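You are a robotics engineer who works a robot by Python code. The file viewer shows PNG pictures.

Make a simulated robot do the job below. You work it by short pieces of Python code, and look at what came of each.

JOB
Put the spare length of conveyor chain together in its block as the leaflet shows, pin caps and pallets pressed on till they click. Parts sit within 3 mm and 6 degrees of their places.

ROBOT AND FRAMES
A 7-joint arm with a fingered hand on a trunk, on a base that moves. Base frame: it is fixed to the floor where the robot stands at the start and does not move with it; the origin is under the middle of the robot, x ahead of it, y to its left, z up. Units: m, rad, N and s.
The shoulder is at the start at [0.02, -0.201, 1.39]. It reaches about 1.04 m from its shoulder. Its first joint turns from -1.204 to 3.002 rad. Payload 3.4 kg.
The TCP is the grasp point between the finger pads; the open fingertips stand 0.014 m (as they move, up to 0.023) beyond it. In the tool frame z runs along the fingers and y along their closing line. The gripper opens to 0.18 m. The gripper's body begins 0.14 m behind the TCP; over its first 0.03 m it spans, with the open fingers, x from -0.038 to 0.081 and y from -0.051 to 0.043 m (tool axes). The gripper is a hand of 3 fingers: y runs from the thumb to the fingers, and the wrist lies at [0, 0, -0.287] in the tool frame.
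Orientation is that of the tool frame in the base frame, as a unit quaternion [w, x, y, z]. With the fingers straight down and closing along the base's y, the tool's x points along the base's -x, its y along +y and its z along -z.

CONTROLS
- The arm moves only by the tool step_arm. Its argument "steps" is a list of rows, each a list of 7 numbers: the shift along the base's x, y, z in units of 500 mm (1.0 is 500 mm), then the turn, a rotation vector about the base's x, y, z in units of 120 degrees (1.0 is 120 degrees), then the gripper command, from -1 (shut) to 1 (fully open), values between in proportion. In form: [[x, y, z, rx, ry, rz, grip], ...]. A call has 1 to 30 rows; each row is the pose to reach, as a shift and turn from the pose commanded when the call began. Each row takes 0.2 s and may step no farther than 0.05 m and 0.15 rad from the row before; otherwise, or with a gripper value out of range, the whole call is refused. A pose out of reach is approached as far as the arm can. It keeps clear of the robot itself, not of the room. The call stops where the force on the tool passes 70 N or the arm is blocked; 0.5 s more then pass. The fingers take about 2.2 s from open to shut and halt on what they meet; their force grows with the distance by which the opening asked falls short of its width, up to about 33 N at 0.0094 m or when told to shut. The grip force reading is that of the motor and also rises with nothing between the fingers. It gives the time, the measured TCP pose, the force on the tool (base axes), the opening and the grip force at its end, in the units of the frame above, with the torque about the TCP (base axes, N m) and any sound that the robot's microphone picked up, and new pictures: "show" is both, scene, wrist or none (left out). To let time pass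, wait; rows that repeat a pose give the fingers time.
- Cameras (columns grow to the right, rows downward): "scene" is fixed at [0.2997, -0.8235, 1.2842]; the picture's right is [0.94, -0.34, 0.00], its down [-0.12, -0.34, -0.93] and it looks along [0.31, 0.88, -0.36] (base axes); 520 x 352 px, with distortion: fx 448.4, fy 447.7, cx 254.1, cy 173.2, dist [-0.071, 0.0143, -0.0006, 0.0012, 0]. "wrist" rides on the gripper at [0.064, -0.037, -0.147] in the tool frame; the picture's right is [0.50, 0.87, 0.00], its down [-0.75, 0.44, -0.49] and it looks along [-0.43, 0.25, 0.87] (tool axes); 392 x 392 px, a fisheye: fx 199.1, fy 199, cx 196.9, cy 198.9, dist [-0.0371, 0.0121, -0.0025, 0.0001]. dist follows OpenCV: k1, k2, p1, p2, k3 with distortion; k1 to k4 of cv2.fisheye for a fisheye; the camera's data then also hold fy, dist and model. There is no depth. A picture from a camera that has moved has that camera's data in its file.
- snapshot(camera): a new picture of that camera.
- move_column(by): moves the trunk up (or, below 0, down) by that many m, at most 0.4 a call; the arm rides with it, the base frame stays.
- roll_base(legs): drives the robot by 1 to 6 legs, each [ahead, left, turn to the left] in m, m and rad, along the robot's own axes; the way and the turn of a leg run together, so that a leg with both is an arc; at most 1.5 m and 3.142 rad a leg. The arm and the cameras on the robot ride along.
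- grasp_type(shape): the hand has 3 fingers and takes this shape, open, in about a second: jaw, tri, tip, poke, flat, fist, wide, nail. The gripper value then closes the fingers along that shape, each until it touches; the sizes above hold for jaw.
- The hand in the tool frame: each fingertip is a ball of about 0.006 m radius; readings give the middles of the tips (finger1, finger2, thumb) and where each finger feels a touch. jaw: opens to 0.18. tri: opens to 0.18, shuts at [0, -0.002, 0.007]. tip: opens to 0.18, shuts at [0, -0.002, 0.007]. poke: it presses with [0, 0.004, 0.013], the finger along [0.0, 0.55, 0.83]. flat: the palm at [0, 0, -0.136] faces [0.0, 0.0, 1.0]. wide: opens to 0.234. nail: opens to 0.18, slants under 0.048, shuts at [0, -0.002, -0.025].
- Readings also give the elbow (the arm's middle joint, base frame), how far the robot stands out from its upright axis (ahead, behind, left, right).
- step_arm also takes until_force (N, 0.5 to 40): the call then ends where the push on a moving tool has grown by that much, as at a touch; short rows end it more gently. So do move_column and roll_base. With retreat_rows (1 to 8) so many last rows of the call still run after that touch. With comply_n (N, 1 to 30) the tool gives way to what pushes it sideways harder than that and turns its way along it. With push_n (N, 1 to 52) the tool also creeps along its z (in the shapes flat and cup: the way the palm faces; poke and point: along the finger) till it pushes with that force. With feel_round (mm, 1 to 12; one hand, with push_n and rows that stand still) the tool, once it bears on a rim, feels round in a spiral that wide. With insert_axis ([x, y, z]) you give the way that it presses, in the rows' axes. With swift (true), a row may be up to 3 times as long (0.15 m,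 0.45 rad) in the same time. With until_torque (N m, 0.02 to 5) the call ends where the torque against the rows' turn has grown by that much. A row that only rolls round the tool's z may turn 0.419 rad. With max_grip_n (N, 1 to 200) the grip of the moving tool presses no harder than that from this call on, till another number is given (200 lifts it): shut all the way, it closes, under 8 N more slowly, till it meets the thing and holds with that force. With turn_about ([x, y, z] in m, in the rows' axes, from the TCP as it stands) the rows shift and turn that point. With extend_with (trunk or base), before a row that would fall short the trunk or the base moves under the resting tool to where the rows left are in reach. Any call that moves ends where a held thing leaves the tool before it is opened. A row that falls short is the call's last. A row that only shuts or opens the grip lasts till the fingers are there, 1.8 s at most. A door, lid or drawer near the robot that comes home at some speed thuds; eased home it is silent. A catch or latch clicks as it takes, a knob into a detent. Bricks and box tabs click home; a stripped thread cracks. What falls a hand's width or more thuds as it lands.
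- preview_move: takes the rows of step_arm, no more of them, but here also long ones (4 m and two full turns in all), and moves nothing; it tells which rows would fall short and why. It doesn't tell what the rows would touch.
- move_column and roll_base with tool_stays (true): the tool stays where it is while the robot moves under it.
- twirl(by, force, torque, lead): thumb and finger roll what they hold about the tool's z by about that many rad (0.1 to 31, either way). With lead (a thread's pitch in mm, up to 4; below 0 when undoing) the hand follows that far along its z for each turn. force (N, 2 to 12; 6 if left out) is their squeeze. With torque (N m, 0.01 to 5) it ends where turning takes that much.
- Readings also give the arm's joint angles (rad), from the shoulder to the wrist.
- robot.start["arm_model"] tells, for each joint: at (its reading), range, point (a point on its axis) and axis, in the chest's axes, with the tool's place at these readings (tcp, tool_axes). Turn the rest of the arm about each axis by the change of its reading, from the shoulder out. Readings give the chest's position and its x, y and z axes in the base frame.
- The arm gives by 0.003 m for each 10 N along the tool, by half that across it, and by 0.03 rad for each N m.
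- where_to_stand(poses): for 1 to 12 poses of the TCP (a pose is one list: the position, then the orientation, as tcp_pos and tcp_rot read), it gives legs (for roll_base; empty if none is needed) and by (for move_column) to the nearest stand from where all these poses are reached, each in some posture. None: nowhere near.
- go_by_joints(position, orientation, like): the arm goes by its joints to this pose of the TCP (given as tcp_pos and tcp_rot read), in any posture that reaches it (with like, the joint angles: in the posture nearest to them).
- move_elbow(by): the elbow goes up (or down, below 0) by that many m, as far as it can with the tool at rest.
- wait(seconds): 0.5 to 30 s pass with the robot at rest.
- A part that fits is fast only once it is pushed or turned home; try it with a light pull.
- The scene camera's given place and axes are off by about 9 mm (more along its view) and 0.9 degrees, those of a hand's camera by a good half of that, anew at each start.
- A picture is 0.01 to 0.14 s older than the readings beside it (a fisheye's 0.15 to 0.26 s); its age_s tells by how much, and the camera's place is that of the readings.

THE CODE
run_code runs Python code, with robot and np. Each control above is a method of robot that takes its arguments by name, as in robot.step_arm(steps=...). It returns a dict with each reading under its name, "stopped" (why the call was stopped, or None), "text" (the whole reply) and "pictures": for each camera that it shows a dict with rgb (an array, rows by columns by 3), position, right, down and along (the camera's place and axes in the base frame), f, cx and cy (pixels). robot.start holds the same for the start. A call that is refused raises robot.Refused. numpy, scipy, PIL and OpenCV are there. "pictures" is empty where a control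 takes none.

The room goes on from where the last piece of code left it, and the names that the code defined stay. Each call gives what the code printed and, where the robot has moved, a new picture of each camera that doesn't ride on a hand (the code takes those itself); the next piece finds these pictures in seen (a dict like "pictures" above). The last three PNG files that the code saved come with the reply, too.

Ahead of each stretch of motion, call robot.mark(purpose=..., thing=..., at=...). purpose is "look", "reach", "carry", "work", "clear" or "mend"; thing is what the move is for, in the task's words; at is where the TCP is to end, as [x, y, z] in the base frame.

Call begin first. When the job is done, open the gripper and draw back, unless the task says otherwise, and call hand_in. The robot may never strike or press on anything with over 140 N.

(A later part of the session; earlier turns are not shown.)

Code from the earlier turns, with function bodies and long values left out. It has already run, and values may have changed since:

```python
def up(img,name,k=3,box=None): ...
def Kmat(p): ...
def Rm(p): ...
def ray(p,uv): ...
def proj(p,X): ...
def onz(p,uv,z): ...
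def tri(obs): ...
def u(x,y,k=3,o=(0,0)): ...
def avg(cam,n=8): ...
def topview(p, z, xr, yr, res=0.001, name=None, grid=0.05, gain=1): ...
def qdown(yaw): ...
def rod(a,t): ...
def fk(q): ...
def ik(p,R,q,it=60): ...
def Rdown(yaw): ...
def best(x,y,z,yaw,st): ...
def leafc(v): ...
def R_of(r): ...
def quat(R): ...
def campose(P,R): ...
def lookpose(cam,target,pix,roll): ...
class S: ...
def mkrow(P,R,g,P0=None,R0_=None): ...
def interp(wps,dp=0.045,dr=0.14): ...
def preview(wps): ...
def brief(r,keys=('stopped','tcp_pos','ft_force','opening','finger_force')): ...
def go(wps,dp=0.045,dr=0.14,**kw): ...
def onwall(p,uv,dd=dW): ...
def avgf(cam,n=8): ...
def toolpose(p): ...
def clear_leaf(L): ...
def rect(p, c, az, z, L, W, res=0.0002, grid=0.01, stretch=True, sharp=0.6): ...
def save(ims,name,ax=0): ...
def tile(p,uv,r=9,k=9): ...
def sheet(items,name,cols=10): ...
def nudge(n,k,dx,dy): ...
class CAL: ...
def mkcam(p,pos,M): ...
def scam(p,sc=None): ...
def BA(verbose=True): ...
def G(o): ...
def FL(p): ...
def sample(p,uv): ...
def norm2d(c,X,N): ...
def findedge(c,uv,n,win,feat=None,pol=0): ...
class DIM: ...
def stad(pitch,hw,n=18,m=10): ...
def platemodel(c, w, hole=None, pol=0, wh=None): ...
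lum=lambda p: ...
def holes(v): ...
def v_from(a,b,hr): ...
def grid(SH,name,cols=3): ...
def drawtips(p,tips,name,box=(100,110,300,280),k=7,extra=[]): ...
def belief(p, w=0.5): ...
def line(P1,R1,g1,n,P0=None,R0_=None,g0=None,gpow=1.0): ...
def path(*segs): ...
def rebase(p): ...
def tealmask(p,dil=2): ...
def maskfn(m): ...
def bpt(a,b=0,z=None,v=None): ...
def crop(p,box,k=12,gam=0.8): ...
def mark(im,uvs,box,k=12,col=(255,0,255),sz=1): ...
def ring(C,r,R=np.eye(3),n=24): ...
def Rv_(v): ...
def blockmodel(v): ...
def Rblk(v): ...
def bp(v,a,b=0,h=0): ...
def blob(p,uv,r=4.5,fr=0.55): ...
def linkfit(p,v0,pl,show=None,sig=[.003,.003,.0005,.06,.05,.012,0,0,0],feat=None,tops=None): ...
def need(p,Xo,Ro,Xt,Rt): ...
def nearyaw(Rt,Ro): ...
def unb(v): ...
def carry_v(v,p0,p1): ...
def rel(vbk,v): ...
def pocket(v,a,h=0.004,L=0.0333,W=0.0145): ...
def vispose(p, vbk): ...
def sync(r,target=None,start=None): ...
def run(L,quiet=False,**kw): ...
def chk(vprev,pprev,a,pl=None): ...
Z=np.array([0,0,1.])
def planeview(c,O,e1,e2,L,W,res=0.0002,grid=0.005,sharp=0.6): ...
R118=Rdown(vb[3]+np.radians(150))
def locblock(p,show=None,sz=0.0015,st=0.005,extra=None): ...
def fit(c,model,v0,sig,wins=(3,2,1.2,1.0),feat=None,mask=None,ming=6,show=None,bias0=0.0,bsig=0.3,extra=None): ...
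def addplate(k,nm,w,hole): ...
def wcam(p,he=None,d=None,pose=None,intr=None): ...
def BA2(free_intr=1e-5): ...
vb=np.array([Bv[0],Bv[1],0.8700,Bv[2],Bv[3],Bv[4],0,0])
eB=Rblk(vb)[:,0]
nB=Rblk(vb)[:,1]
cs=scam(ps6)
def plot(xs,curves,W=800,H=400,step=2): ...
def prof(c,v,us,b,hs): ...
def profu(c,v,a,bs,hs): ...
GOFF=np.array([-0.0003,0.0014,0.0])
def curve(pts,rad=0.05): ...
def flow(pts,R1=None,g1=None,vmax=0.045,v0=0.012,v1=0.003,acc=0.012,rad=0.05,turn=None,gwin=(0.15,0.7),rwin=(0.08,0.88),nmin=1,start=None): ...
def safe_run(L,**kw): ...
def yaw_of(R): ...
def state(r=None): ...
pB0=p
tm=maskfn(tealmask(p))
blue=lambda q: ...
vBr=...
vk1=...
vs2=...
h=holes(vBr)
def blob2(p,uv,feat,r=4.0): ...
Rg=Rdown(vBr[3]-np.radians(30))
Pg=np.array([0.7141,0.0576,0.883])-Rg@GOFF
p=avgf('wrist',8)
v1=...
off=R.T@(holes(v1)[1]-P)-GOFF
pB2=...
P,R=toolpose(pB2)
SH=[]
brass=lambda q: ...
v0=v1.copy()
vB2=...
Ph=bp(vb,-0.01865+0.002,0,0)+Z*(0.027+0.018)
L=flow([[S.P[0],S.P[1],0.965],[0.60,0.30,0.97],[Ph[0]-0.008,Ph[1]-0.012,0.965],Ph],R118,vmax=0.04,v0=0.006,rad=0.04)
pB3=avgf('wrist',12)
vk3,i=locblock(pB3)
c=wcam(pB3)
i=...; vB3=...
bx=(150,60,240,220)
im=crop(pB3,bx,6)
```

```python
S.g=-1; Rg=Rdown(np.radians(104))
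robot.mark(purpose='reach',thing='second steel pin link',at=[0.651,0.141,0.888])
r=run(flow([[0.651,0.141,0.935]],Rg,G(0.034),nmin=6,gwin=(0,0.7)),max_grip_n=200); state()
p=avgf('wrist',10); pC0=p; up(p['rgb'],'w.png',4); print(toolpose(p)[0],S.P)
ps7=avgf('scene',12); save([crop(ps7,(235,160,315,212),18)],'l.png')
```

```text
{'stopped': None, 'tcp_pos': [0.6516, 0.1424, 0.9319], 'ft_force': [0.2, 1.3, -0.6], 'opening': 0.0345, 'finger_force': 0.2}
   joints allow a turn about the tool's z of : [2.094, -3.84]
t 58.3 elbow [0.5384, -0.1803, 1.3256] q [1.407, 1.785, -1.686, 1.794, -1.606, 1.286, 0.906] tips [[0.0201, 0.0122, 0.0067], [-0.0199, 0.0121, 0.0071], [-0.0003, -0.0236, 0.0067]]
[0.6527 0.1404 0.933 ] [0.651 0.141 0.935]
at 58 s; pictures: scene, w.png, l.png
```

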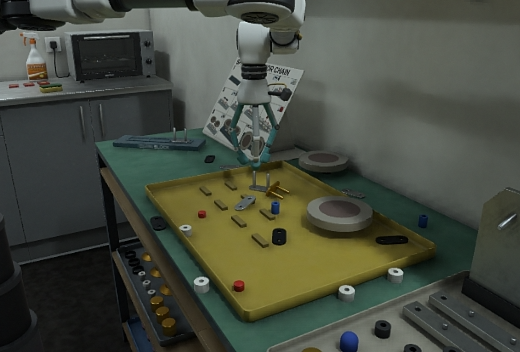

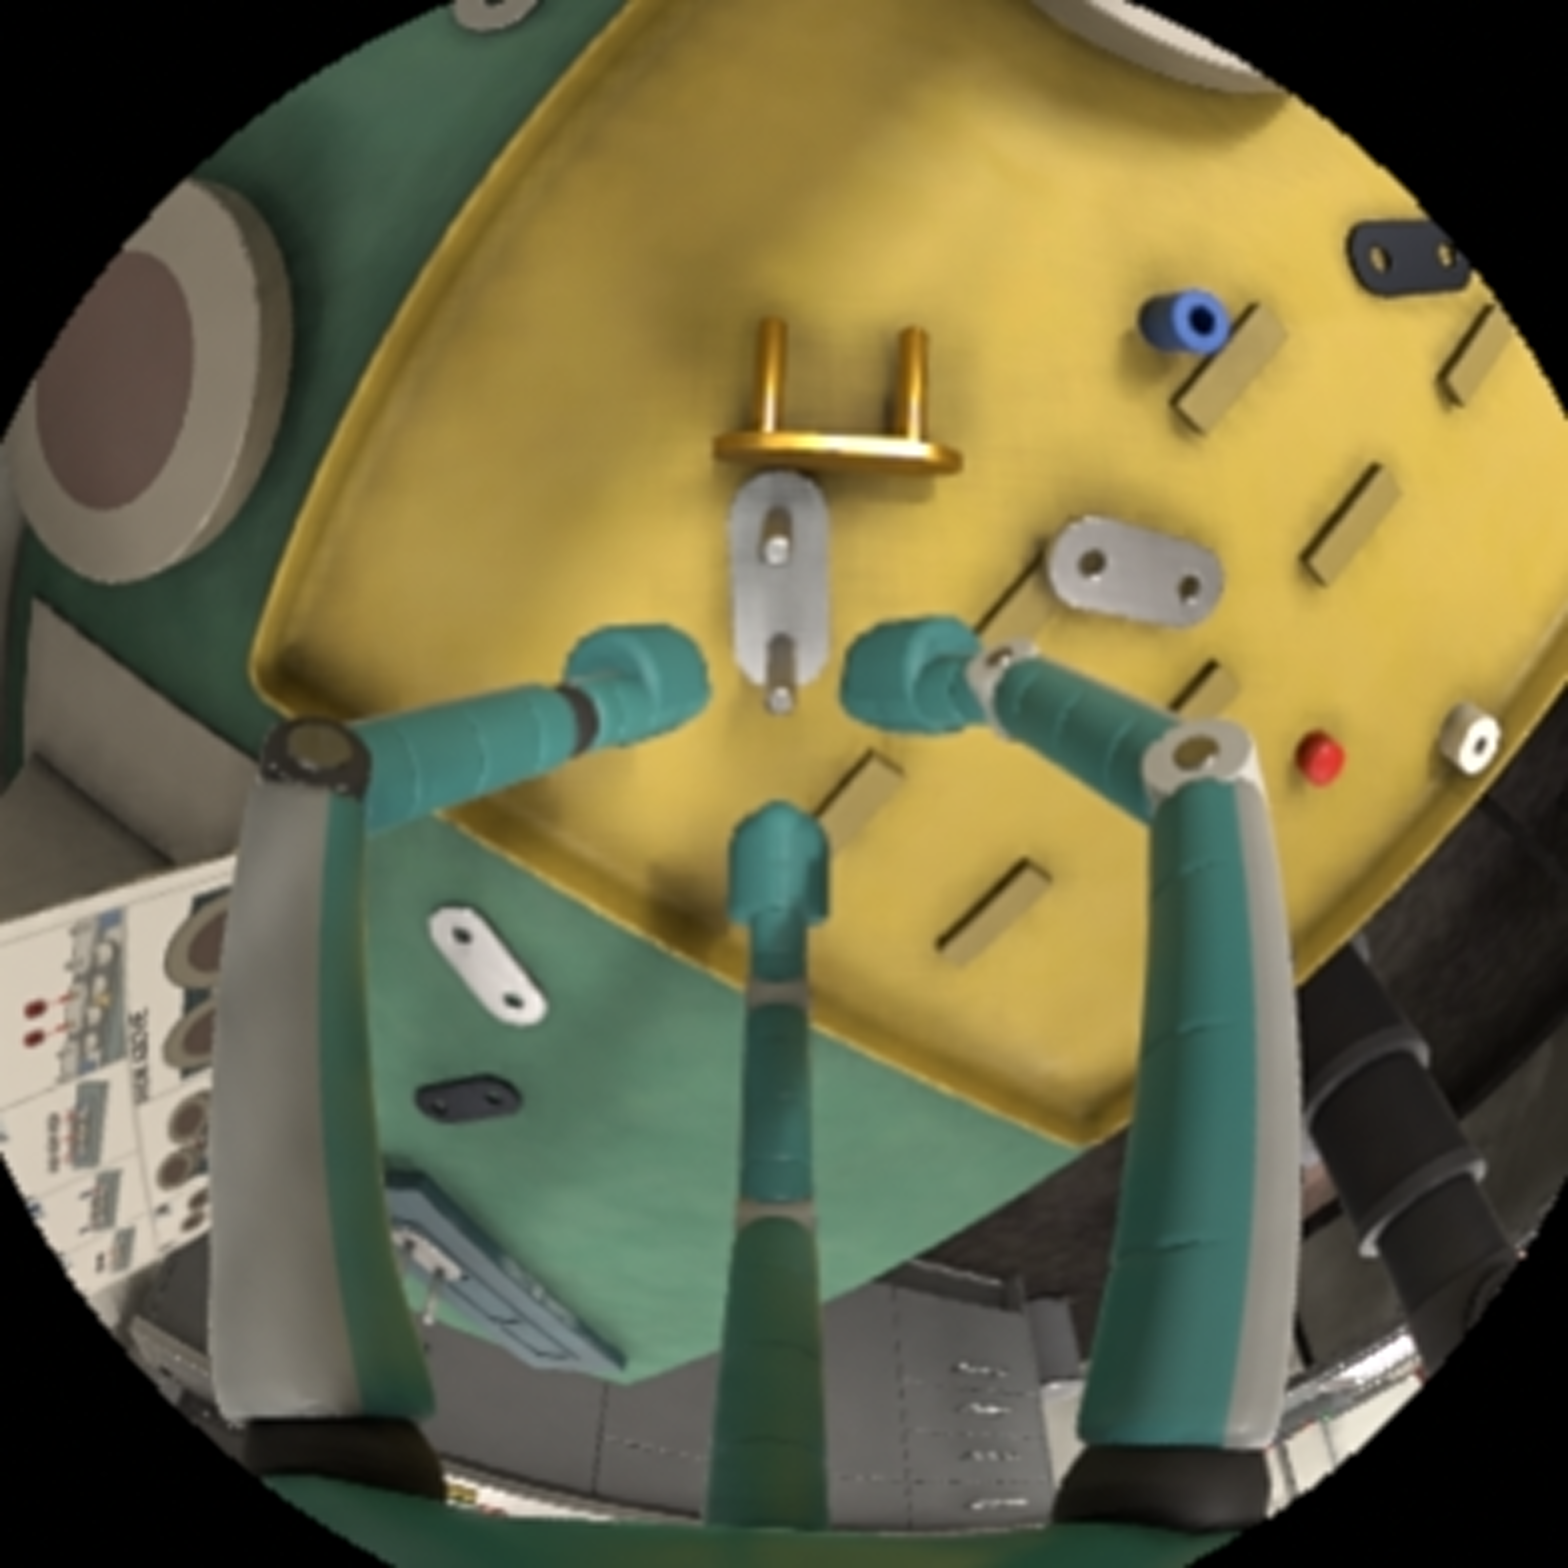

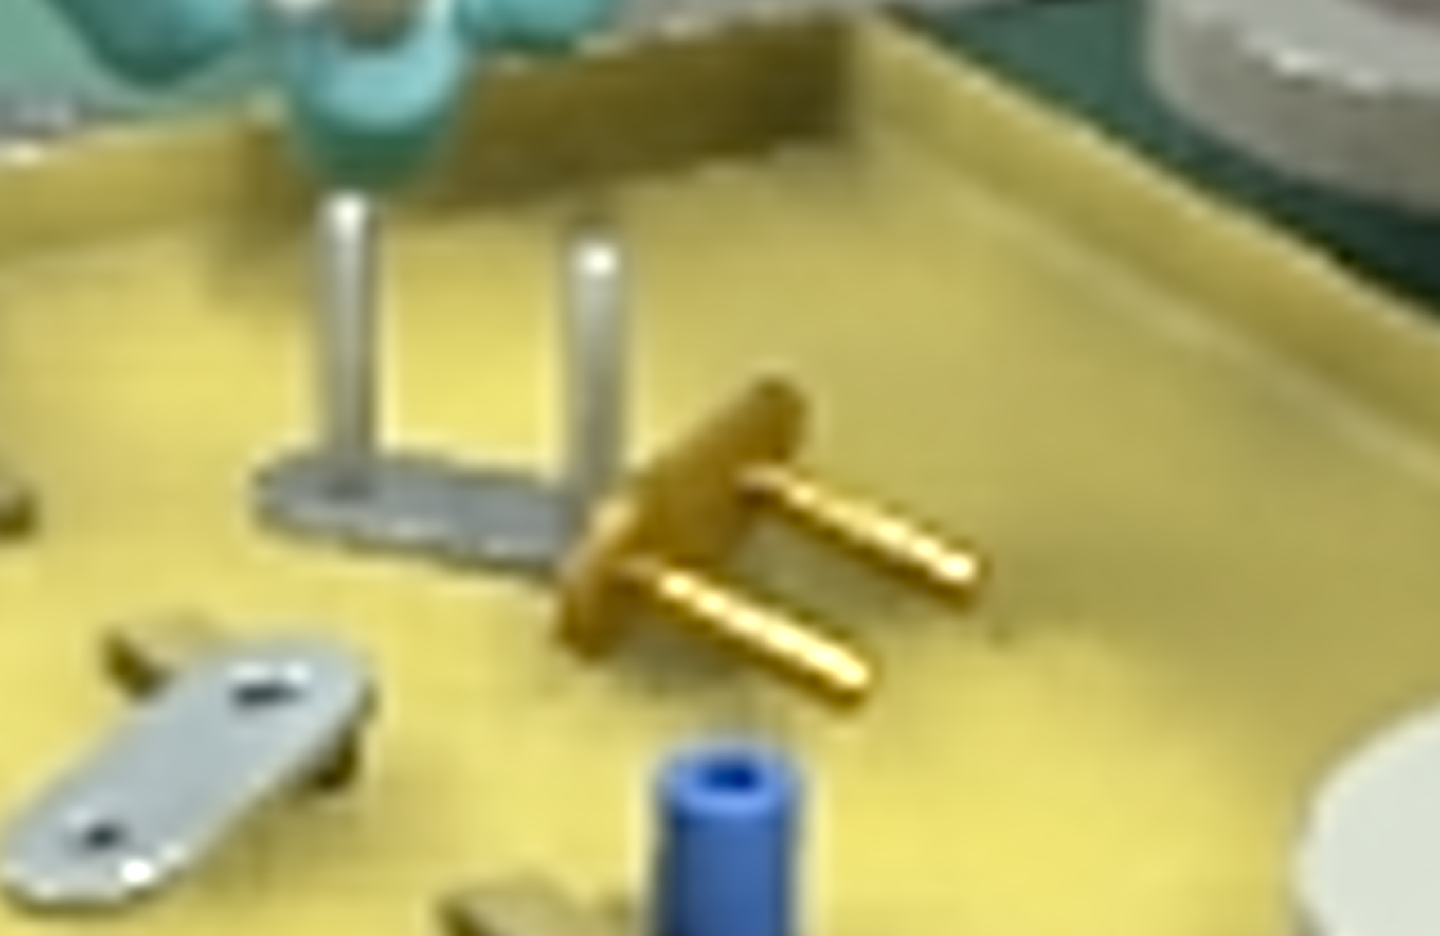

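```python
p=pC0; c=wcam(p); SH=[]
v0=v_from(onz(c,u(779,520,4),0.860),onz(c,u(781,645,4),0.860),0)
vC0,i,e=linkfit(p,v0,DIM.pl,SH,sig=[.003,.003,.001,.06,.01,.01,0,0,0]); print(vC0,i,e)
P,R=toolpose(p); S.P=(P+np.array(S.last['tcp_pos']))/2; S.P[:2]=P[:2]
Rg=Rdown(vC0[3]-np.radians(30)); Pg=holes(vC0)[1]-Rg@GOFF; Pg[2]=0.8865
r=run(path(([Pg[0],Pg[1],0.915],Rg,G(0.027),2),([Pg[0],Pg[1],0.890],Rg,G(0.02),2),(Pg,Rg,None,2)))
p=avgf('wrist',8); pC1=p
vC1,i,e=linkfit(p,vC0,DIM.pl,SH,sig=[.003,.003,.001,.06,.01,.01,0,0,0]); P,R=toolpose(p); off=R.T@(holes(vC1)[1]-P)-GOFF; print('pin in tool',off,i)
if i['inl']>0.6 and np.hypot(*off[:2])<0.003:
    Pn=S.P+R@np.r_[off[:2],0]
    r=run([(Pn,S.R,G(0.014)),(Pn,S.R,G(0.009)),(Pn,S.R,G(0.0055)),(Pn,S.R,G(0.002)),(Pn,S.R,G(0.002))]); state()
    pC2=avgf('wrist',8); v0=vC1.copy(); vC2,i,e=linkfit(pC2,v0,DIM.pl,SH); print(vC2,i,e); SH.append(crop(pC2,(160,110,230,220),7))
grid(SH,'t.png',4)
```

```text
[ 0.6631  0.1284  0.8596  2.351  -0.0043 -0.001   0.0373  0.0138  0.    ] {'n': 56, 'N': 56, 'med': 0.12, 'inl': 0.95, 'bias': -0.13} [-0.  -0.3 -0.1  0.5]
{'stopped': None, 'tcp_pos': [0.6516, 0.1439, 0.8891], 'ft_force': [-0.6, 0.3, 0.0], 'opening': 0.0184, 'finger_force': 0.0}
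   joints allow a turn about the tool's z of : [2.094, -3.84]
pin in tool [-0.0002 -0.0028  0.0289] {'n': 41, 'N': 56, 'med': 0.1, 'inl': 0.95, 'bias': -0.04}
{'stopped': None, 'tcp_pos': [0.6538, 0.1447, 0.8882], 'ft_force': [0.2, -0.8, 0.5], 'opening': 0.0133, 'finger_force': 32.7}
   mean force : [0.12, 0.06, 0.02]
   touch : [[0.0015, 0.0021, 0.0048], [-0.0024, 0.0027, 0.0051], [-0.0001, -0.0035, 0.0038]]
   joints allow a turn about the tool's z of : [2.094, -3.84]
t 61.3 elbow [0.5477, -0.1645, 1.321] q [1.349, 1.735, -1.747, 1.752, -1.621, 1.169, 0.904] tips [[0.0052, 0.0043, 0.0049], [-0.0057, 0.0053, 0.0051], [-0.0005, -0.0057, 0.0036]]
[ 0.6658  0.1321  0.8612  2.3055 -0.0567 -0.0055  0.0373  0.0138  0.    ] {'n': 33, 'N': 56, 'med': 0.15, 'inl': 0.97, 'bias': 0.04} [ 0.2  0.1 -0.2 -0.1]
at 61 s; pictures: scene, t.png
```

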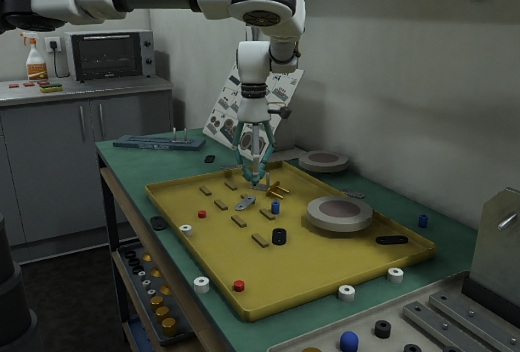

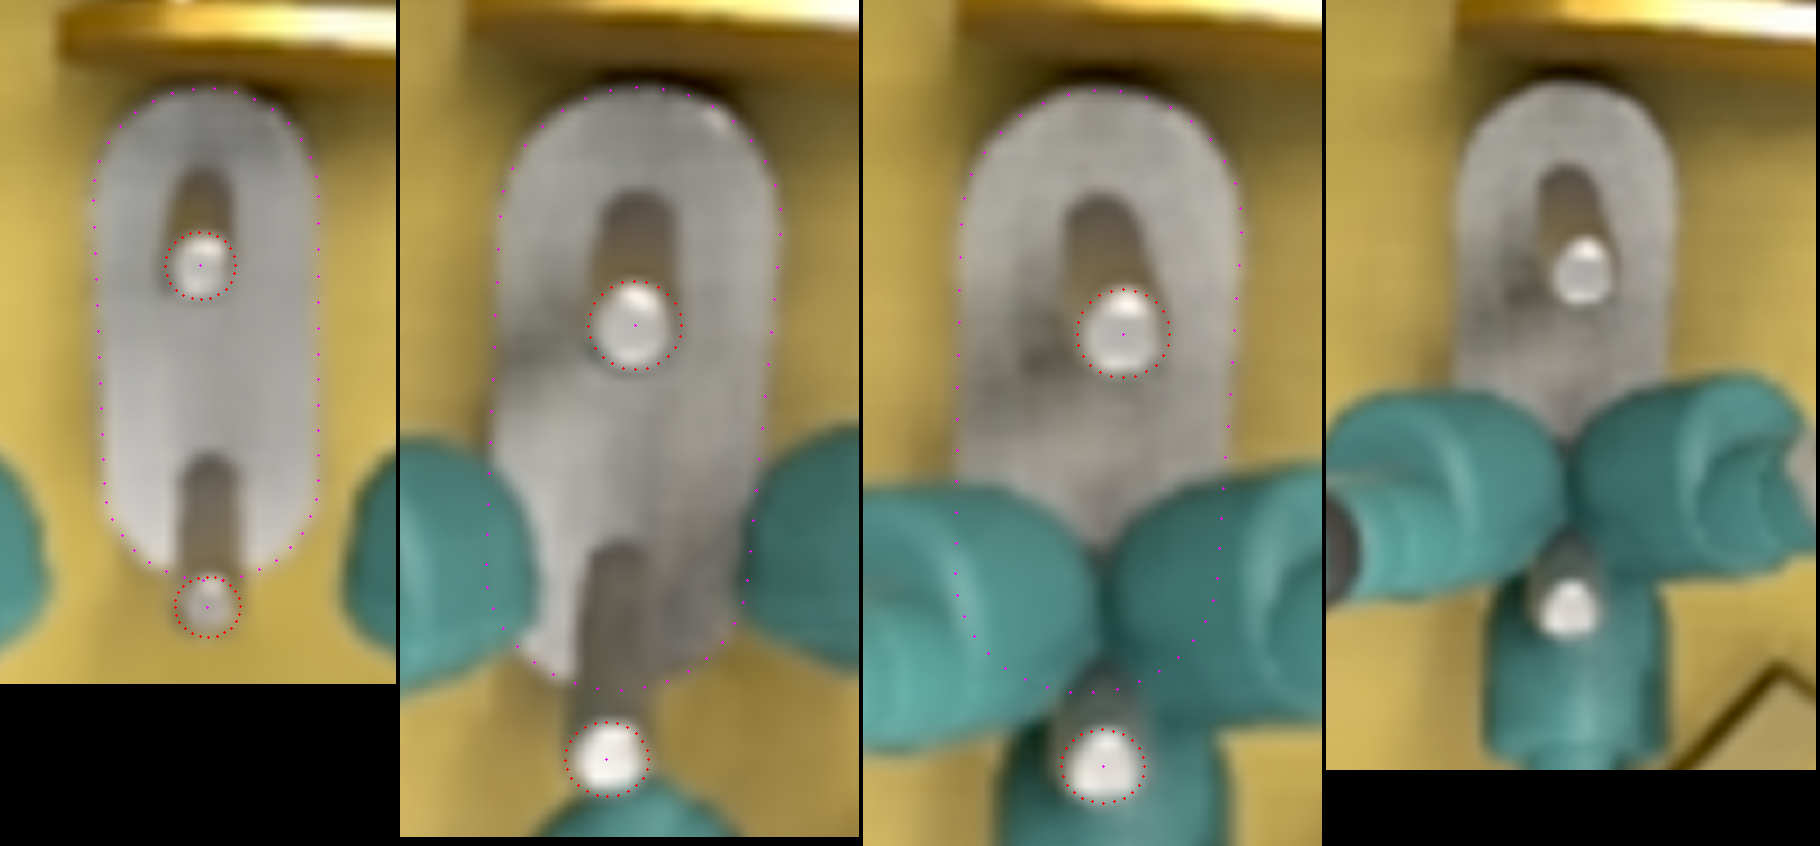

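```python
robot.mark(purpose='carry',thing='second steel pin link',at=(bp(vb,-0.0746-0.01865)+Z*0.032).round(4).tolist())
away=np.array([np.cos(vC2[3]),np.sin(vC2[3]),0])
r=run(path((S.P+away*0.002+Z*0.003,None,None,2),(S.P+away*0.008+Z*0.012,None,None,2)),max_grip_n=11); state()
pC3=avgf('wrist',8); SH=[]; vC3,i,e=linkfit(pC3,carry_v(vC2,pC2,pC3),DIM.pl,SH,sig=[.003,.003,.0005,.06,.05,.03,0,0,0]); print(vC3,i,e); SH.append(crop(pC3,(160,110,230,220),7)); grid(SH,'t.png')
```

```text
{'stopped': None, 'tcp_pos': [0.6478, 0.1492, 0.8996], 'ft_force': [0.3, 1.0, -0.3], 'opening': 0.0129, 'finger_force': 11.3}
   touch : [[0.0029, 0.0014, 0.0049], [-0.0039, 0.0022, 0.0047], [-0.0007, -0.0045, 0.0055]]
   joints allow a turn about the tool's z of : [2.094, -3.84]
t 62.7 elbow [0.544, -0.1652, 1.3228] q [1.354, 1.74, -1.719, 1.778, -1.625, 1.203, 0.923] tips [[0.0056, 0.0033, 0.0053], [-0.0071, 0.0041, 0.0053], [-0.0001, -0.0092, 0.0047]]
[ 0.6592  0.1364  0.8737  2.2484 -0.0114 -0.0684  0.0373  0.0138  0.    ] {'n': 32, 'N': 56, 'med': 0.16, 'inl': 0.81, 'bias': -0.01} [ 0.4  0.  -0.3  0.2]
at 63 s; pictures: scene, t.png
```

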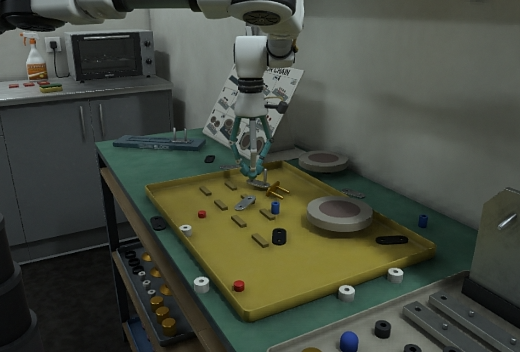

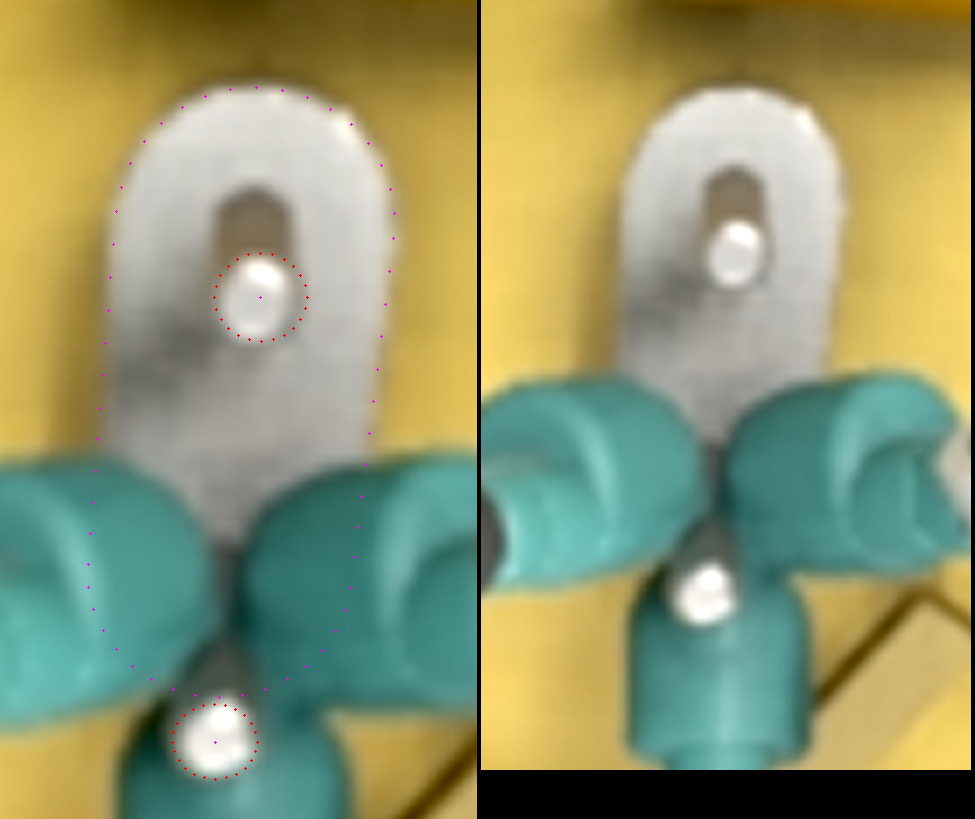

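```python
UP=0.0746
Ph=bp(vb,-UP-0.01865-0.001,0,0)+Z*(0.032+0.013); Rh=rod([0,0,1.],np.radians(5))@R118
L=flow([[S.P[0]-0.012,S.P[1]+0.025,0.928],[Ph[0]+0.01,Ph[1]-0.03,0.928],Ph],Rh,vmax=0.04,v0=0.005,acc=0.008,v1=0.002,rad=0.04)
r=safe_run(L,max_grip_n=15); state()
def chk(vprev,pprev,a,pl=None,feat=None,sig=[.003,.003,.0005,.08,.05,.04,0,0,0]):
    p=avgf('wrist',12); SH=[]; vk,i=locblock(p); print('blk',((vk-vb)*1000).round(1),i)
    v0=carry_v(vprev,pprev,p)
    vl,i,e=linkfit(p,v0,pl or DIM.pl,SH,sig=sig,feat=feat); print(i,e,'rel',rel(vk,unb(vl))); print('cmd',S.P,'cam',toolpose(p)[0],'vis',vispose(p,vk)[0])
    box=(160,90,232,215); im=crop(p,box,8); mark(im,proj(wcam(p),pocket(vk,a,0.003)),box,8); save(SH+[im],'t.png',1); return p,vk,vl
pC4,vkC4,vC4=chk(vC3,pC3,-UP)
```

```text
{'stopped': None, 'tcp_pos': [0.4081, 0.6702, 0.915], 'ft_force': [0.7, 0.5, -0.3], 'opening': 0.0124, 'finger_force': 14.9}
   touch : [[0.0023, 0.0014, 0.0053], [-0.0038, 0.0018, 0.0054], [0.0001, -0.0057, 0.0051]]
   joints allow a turn about the tool's z of : [1.92, -4.014]
t 68.1 elbow [0.4581, 0.3183, 1.262] q [1.431, 0.351, -1.597, 0.843, -1.632, 1.417, 1.051] tips [[0.0056, 0.0033, 0.0053], [-0.0077, 0.0029, 0.0052], [-0.0001, -0.0092, 0.0047]]
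blk [ -2.2  -0.7   1.4  -2.4   0.    0.   -0.2 -10.4] {'n': 99, 'N': 168, 'med': 0.11, 'inl': 0.97, 'bias': 0.0}
{'n': 32, 'N': 56, 'med': 0.17, 'inl': 0.88, 'bias': 0.04} [-0.4 -0.3  0.4  0.5] rel (array([-78.0922,   1.9106,  18.9385]), array([ 0.5756, -4.9459,  1.0816]))
cmd [0.4087 0.6674 0.915 ] cam [0.4072 0.6679 0.9176] vis [0.4097 0.6681 0.9171]
at 68 s; pictures: scene, t.png
```

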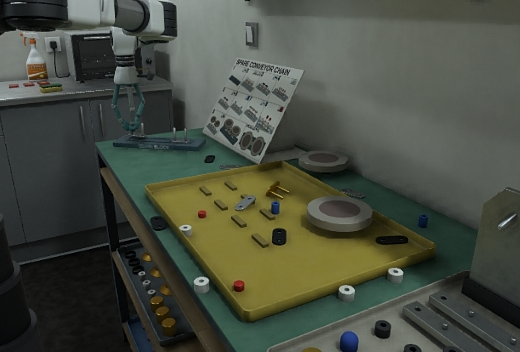

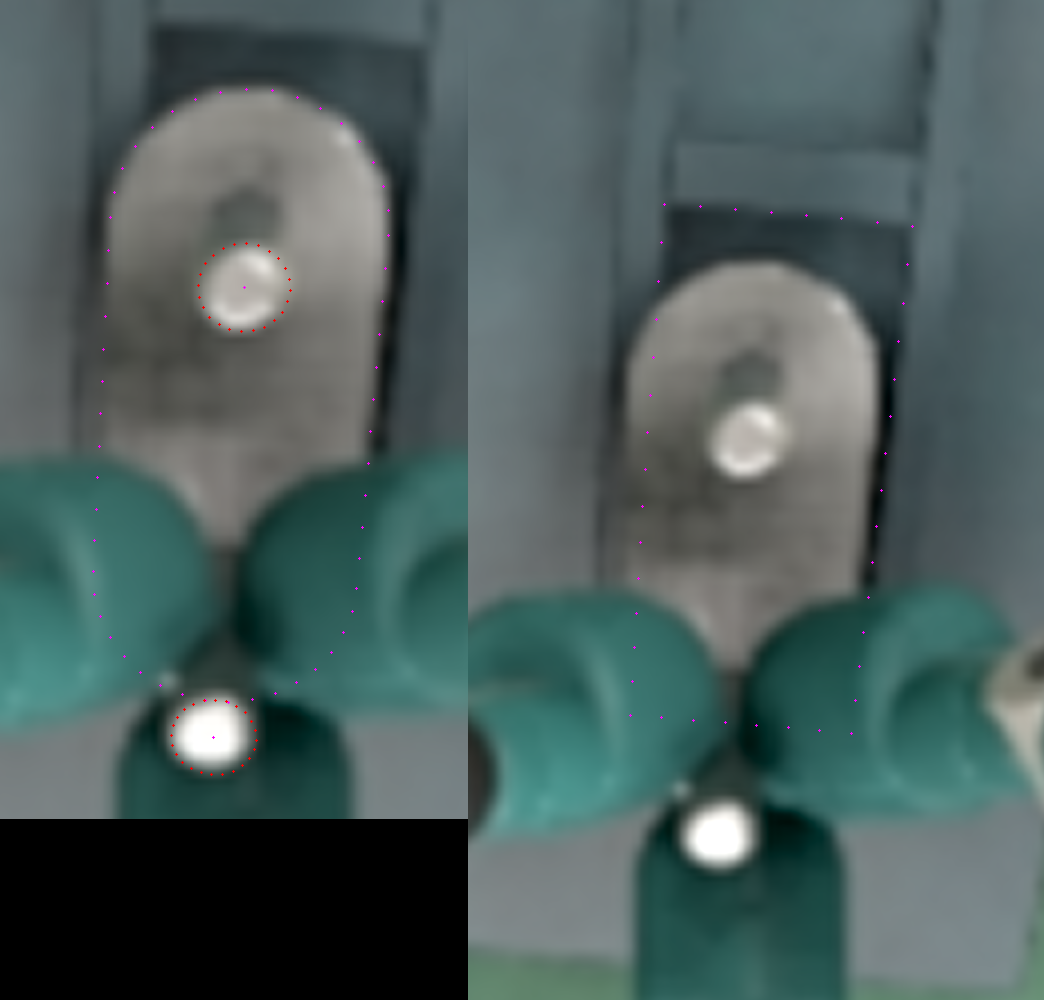

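```python
def aim(p,vk,vl,a,h,pitch=0.0,b=0.0,keep_tilt=False):
    vl_=unb(vl); Ro=Rv_(vl_); Rt=nearyaw(Rblk(vk),Ro)
    if keep_tilt: Rt=rod([0,0,1.],-np.radians(rel(vk,vl_)[1][2]))@Ro
    else: Rt=Rt@rod([0,1.,0],-np.radians(pitch))
    return need(p,vl_[:3],Ro,bp(vk,a,b,h),Rt)
Pt,Rt=aim(pC4,vkC4,vC4,-UP-0.0003,0.011,2.0); print(Pt-S.P)
r=run(path((Pt+Z*0.002,Rt,None,2),(Pt,Rt,None,2)))
pC5,vkC5,vC5=chk(vC4,pC4,-UP)
```

```text
[ 0.0006 -0.0026 -0.0088]
{'stopped': None, 'tcp_pos': [0.4079, 0.6666, 0.9076], 'ft_force': [0.3, 0.6, -0.7], 'opening': 0.0124, 'finger_force': 15.2}
   touch : [[0.0022, 0.0009, 0.0053], [-0.0043, 0.0007, 0.0051], [-0.0001, -0.0063, 0.0047]]
   joints allow a turn about the tool's z of : [1.92, -4.014]
blk [-0.3  0.1  1.  -2.2  0.   0.   2.1 -8.7] {'n': 100, 'N': 168, 'med': 0.11, 'inl': 0.98, 'bias': 0.0}
{'n': 32, 'N': 56, 'med': 0.15, 'inl': 1.0, 'bias': -0.01} [-0.2 -0.3  0.2  0.4] rel (array([-74.5272,  -1.8459,  12.6586]), array([ 0.3941, -1.7489,  0.0438]))
cmd [0.4093 0.6648 0.9062] cam [0.409  0.6644 0.9104] vis [0.4095 0.664  0.9103]
at 69 s; pictures: scene, t.png
```

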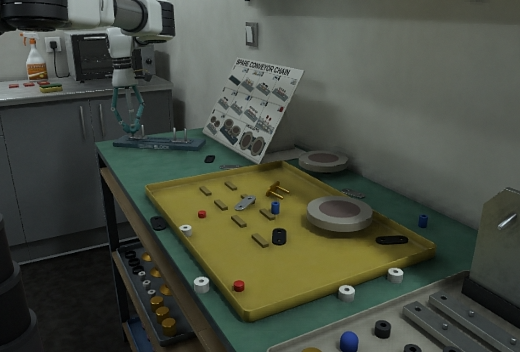

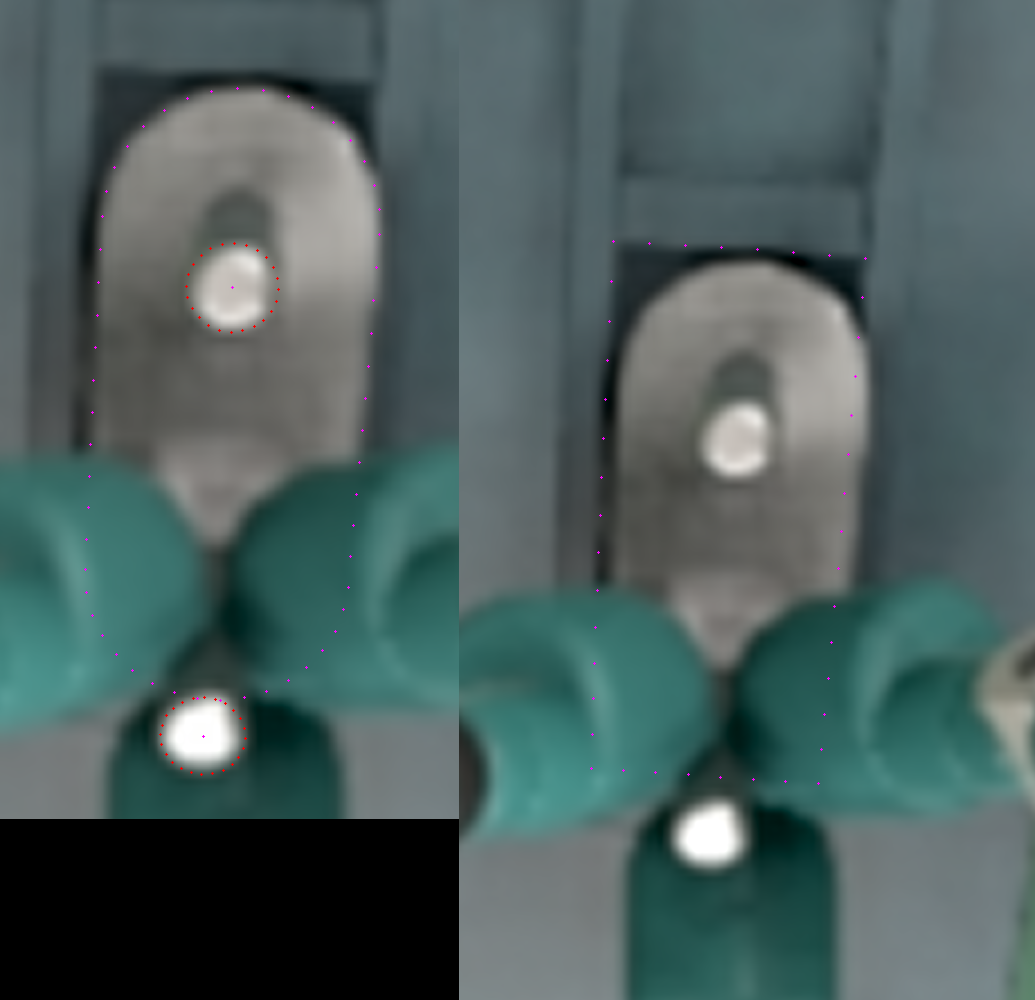

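```python
Pt,Rt=aim(pC5,vkC5,vC5,-UP-0.0002,0.0105,keep_tilt=True,b=-0.0001); print(Pt-S.P)
r=run(path((Pt,Rt,None,2),(Pt,Rt,None,1)))
pC6,vkC6,vC6=chk(vC5,pC5,-UP)
```

```text
[ 0.0007  0.0016 -0.0022]
{'stopped': None, 'tcp_pos': [0.4099, 0.6679, 0.9061], 'ft_force': [-0.3, 0.4, -0.1], 'opening': 0.0125, 'finger_force': 14.7}
   touch : [[0.0017, 0.0011, 0.0041], [-0.0046, 0.0013, 0.0047], [0.0, -0.0057, 0.0045]]
   joints allow a turn about the tool's z of : [1.92, -4.014]
blk [-1.5  0.7  1.  -4.5  0.   0.   1.6 -8.7] {'n': 100, 'N': 168, 'med': 0.14, 'inl': 0.97, 'bias': 0.0}
{'n': 32, 'N': 56, 'med': 0.16, 'inl': 0.97, 'bias': -0.04} [ 0.  -0.2 -0.   0.4] rel (array([-74.4593,   0.2264,  10.1676]), array([ 0.4528, -1.7704, -0.3383]))
cmd [0.41   0.6665 0.9041] cam [0.409  0.6669 0.9081] vis [0.4107 0.6657 0.9079]
at 70 s; pictures: scene, t.png
```

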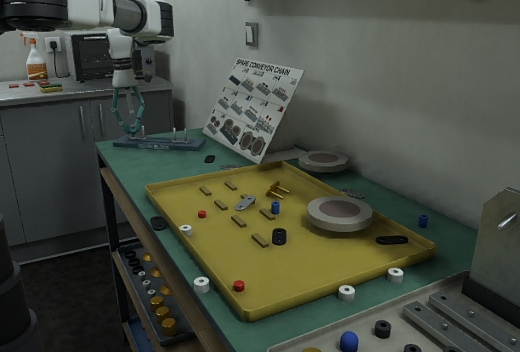

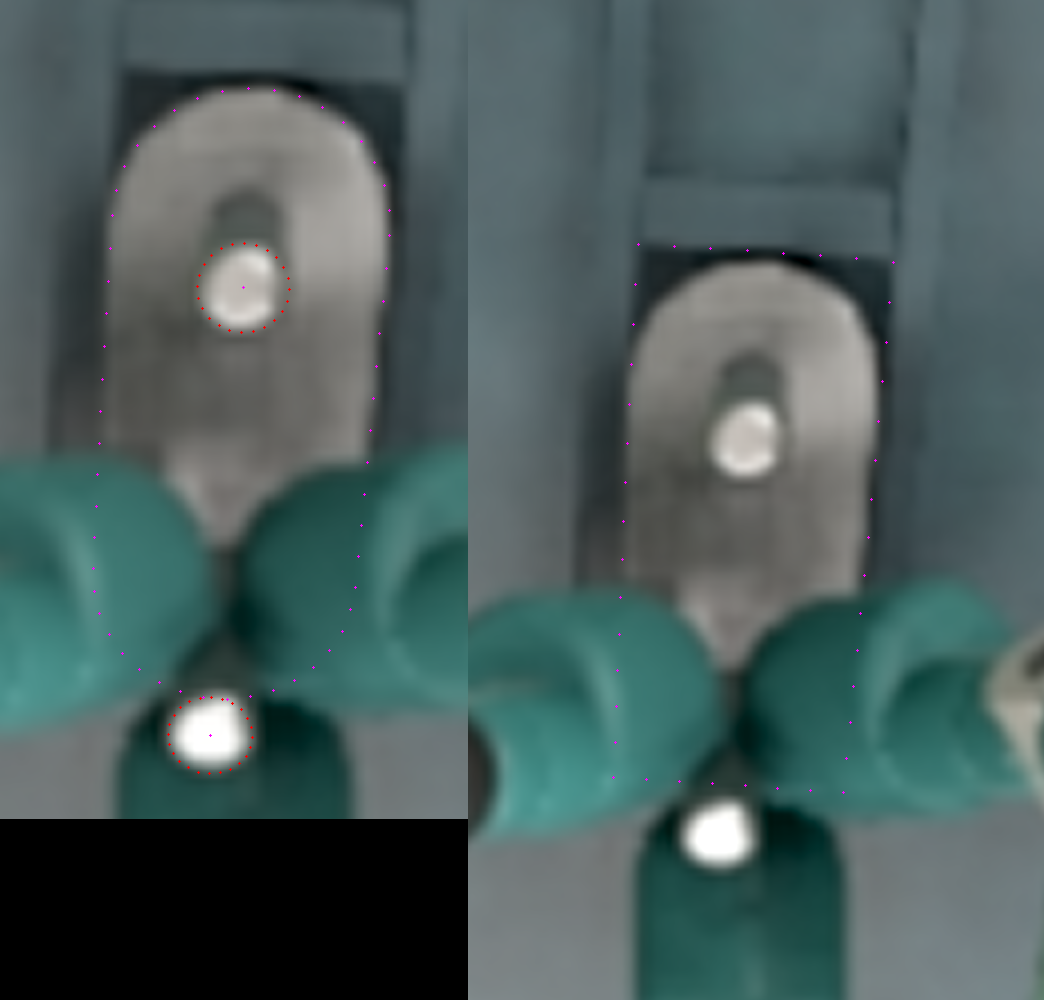

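```python
Rn=rod([0,0,1.],np.radians(0.3))@S.R
r=run(path((S.P-Z*0.008-nB*0.0002+eB*0.0002,Rn,None,6)),until_force=3)
pC7,vkC7,vC7=chk(vC6,pC6,-UP)
ps8=avgf('scene',10); save([crop(ps8,(110,115,200,156),16)],'l.png')
```

```text
{'stopped': "stopped in row 6: the force on the tool changed by as much as was asked; the commanded pose now lies on the row's line, as far along as the tool got", 'tcp_pos': [0.4083, 0.6677, 0.9026], 'ft_force': [-0.2, 0.1, 1.7], 'opening': 0.013, 'finger_force': 15.0}
   touch : [[0.0018, 0.0011, 0.0052], [-0.0038, 0.001, 0.0046], [-0.0005, -0.0062, 0.0052]]
   joints allow a turn about the tool's z of : [1.92, -4.014]
   stopped in row 6 : the force on the tool changed by as much as was asked; the commanded pose now lies on the row's line, as far along as the tool got
blk [-0.1  1.  -0.2 -3.7  0.   0.   0.7 -6.1] {'n': 102, 'N': 168, 'med': 0.15, 'inl': 0.99, 'bias': -0.0}
{'n': 32, 'N': 56, 'med': 0.11, 'inl': 1.0, 'bias': 0.02} [ 0.1 -0.2 -0.1  0.4] rel (array([-74.7329,   0.385 ,   6.8727]), array([ 1.2262, -1.7592, -1.4097]))
cmd [0.41   0.6664 0.9014] cam [0.4106 0.6676 0.9036] vis [0.4107 0.6662 0.9044]
at 71 s; pictures: scene, t.png, l.png
```

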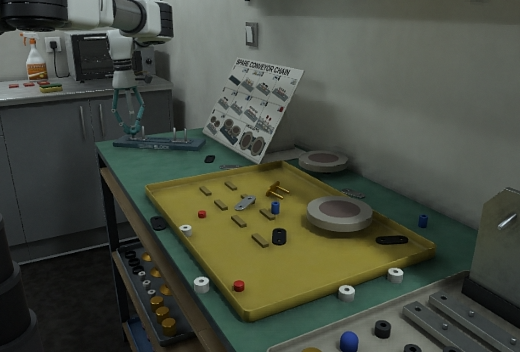

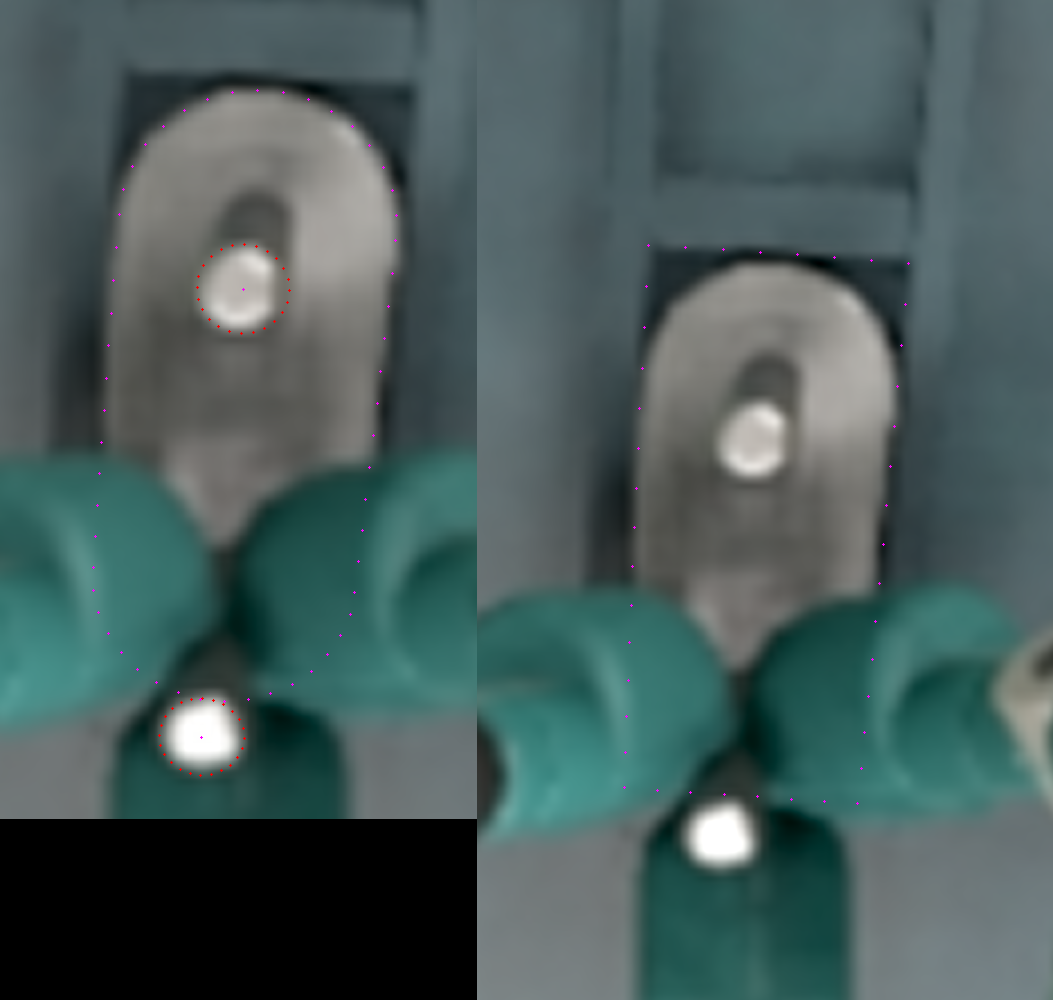

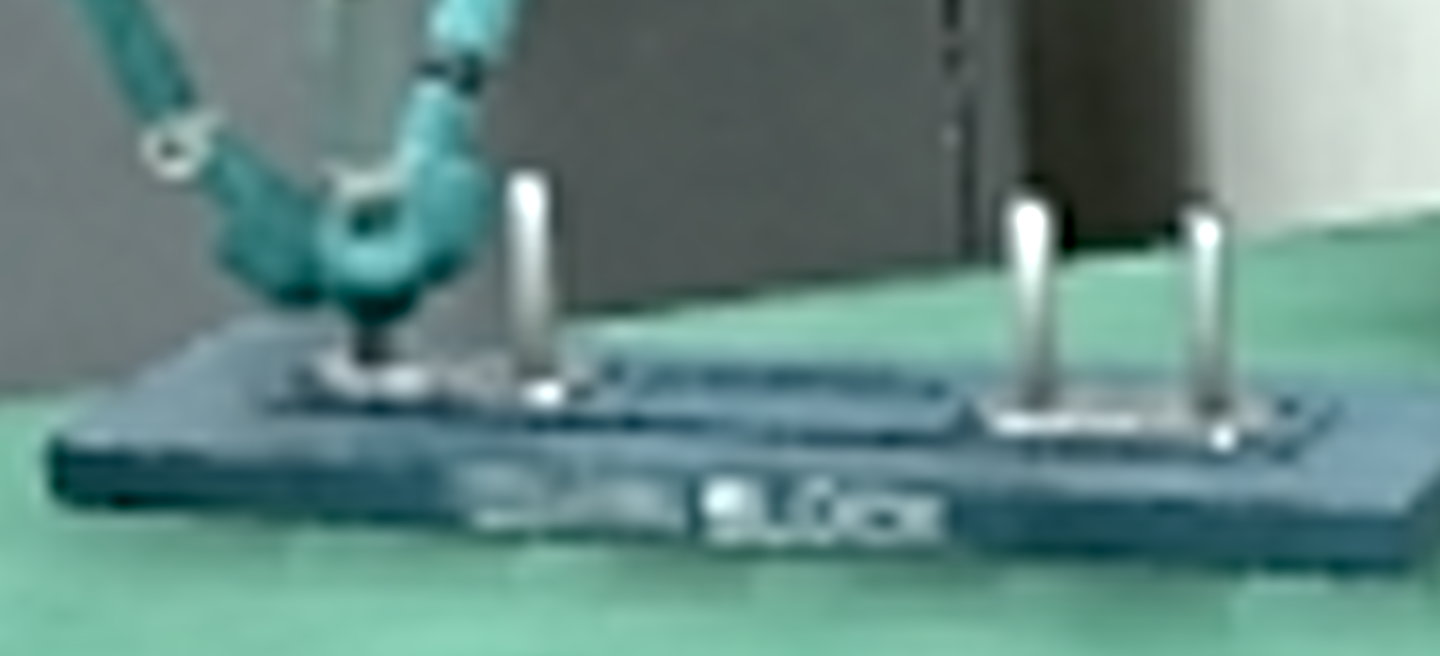

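```python
P1=S.P-nB*0.0010+eB*0.0009+Z*0.0005; Rn=rod([0,0,1.],np.radians(0.5))@S.R
r=run(path((P1,Rn,None,2),(P1-Z*0.0045,Rn,None,4)),until_force=3)
pC8,vkC8,vC8=chk(vC7,pC7,-UP)
ps8=avgf('scene',10); save([crop(ps8,(110,115,200,156),16)],'l.png')
```

```text
{'stopped': "stopped in row 6: the force on the tool changed by as much as was asked; the commanded pose now lies on the row's line, as far along as the tool got", 'tcp_pos': [0.4096, 0.6688, 0.9028], 'ft_force': [1.1, -0.2, 1.3], 'opening': 0.013, 'finger_force': 15.2}
   touch : [[0.0021, 0.0008, 0.0045], [-0.0047, 0.0011, 0.0059], [-0.0016, -0.0058, 0.0043]]
   joints allow a turn about the tool's z of : [1.92, -4.014]
   stopped in row 6 : the force on the tool changed by as much as was asked; the commanded pose now lies on the row's line, as far along as the tool got
blk [-1.6  0.6 -0.2 -2.1  0.   0.   1.6 -5.1] {'n': 101, 'N': 168, 'med': 0.13, 'inl': 0.99, 'bias': -0.0}
{'n': 32, 'N': 56, 'med': 0.16, 'inl': 0.91, 'bias': -0.05} [ 0.1 -0.3 -0.1  0.4] rel (array([-75.1282,   0.0855,   6.7257]), array([ 0.0907, -1.5636, -1.3526]))
cmd [0.4103 0.6651 0.9019] cam [0.4083 0.6665 0.9036] vis [0.4099 0.6657 0.9043]
at 73 s; pictures: scene, t.png, l.png
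```

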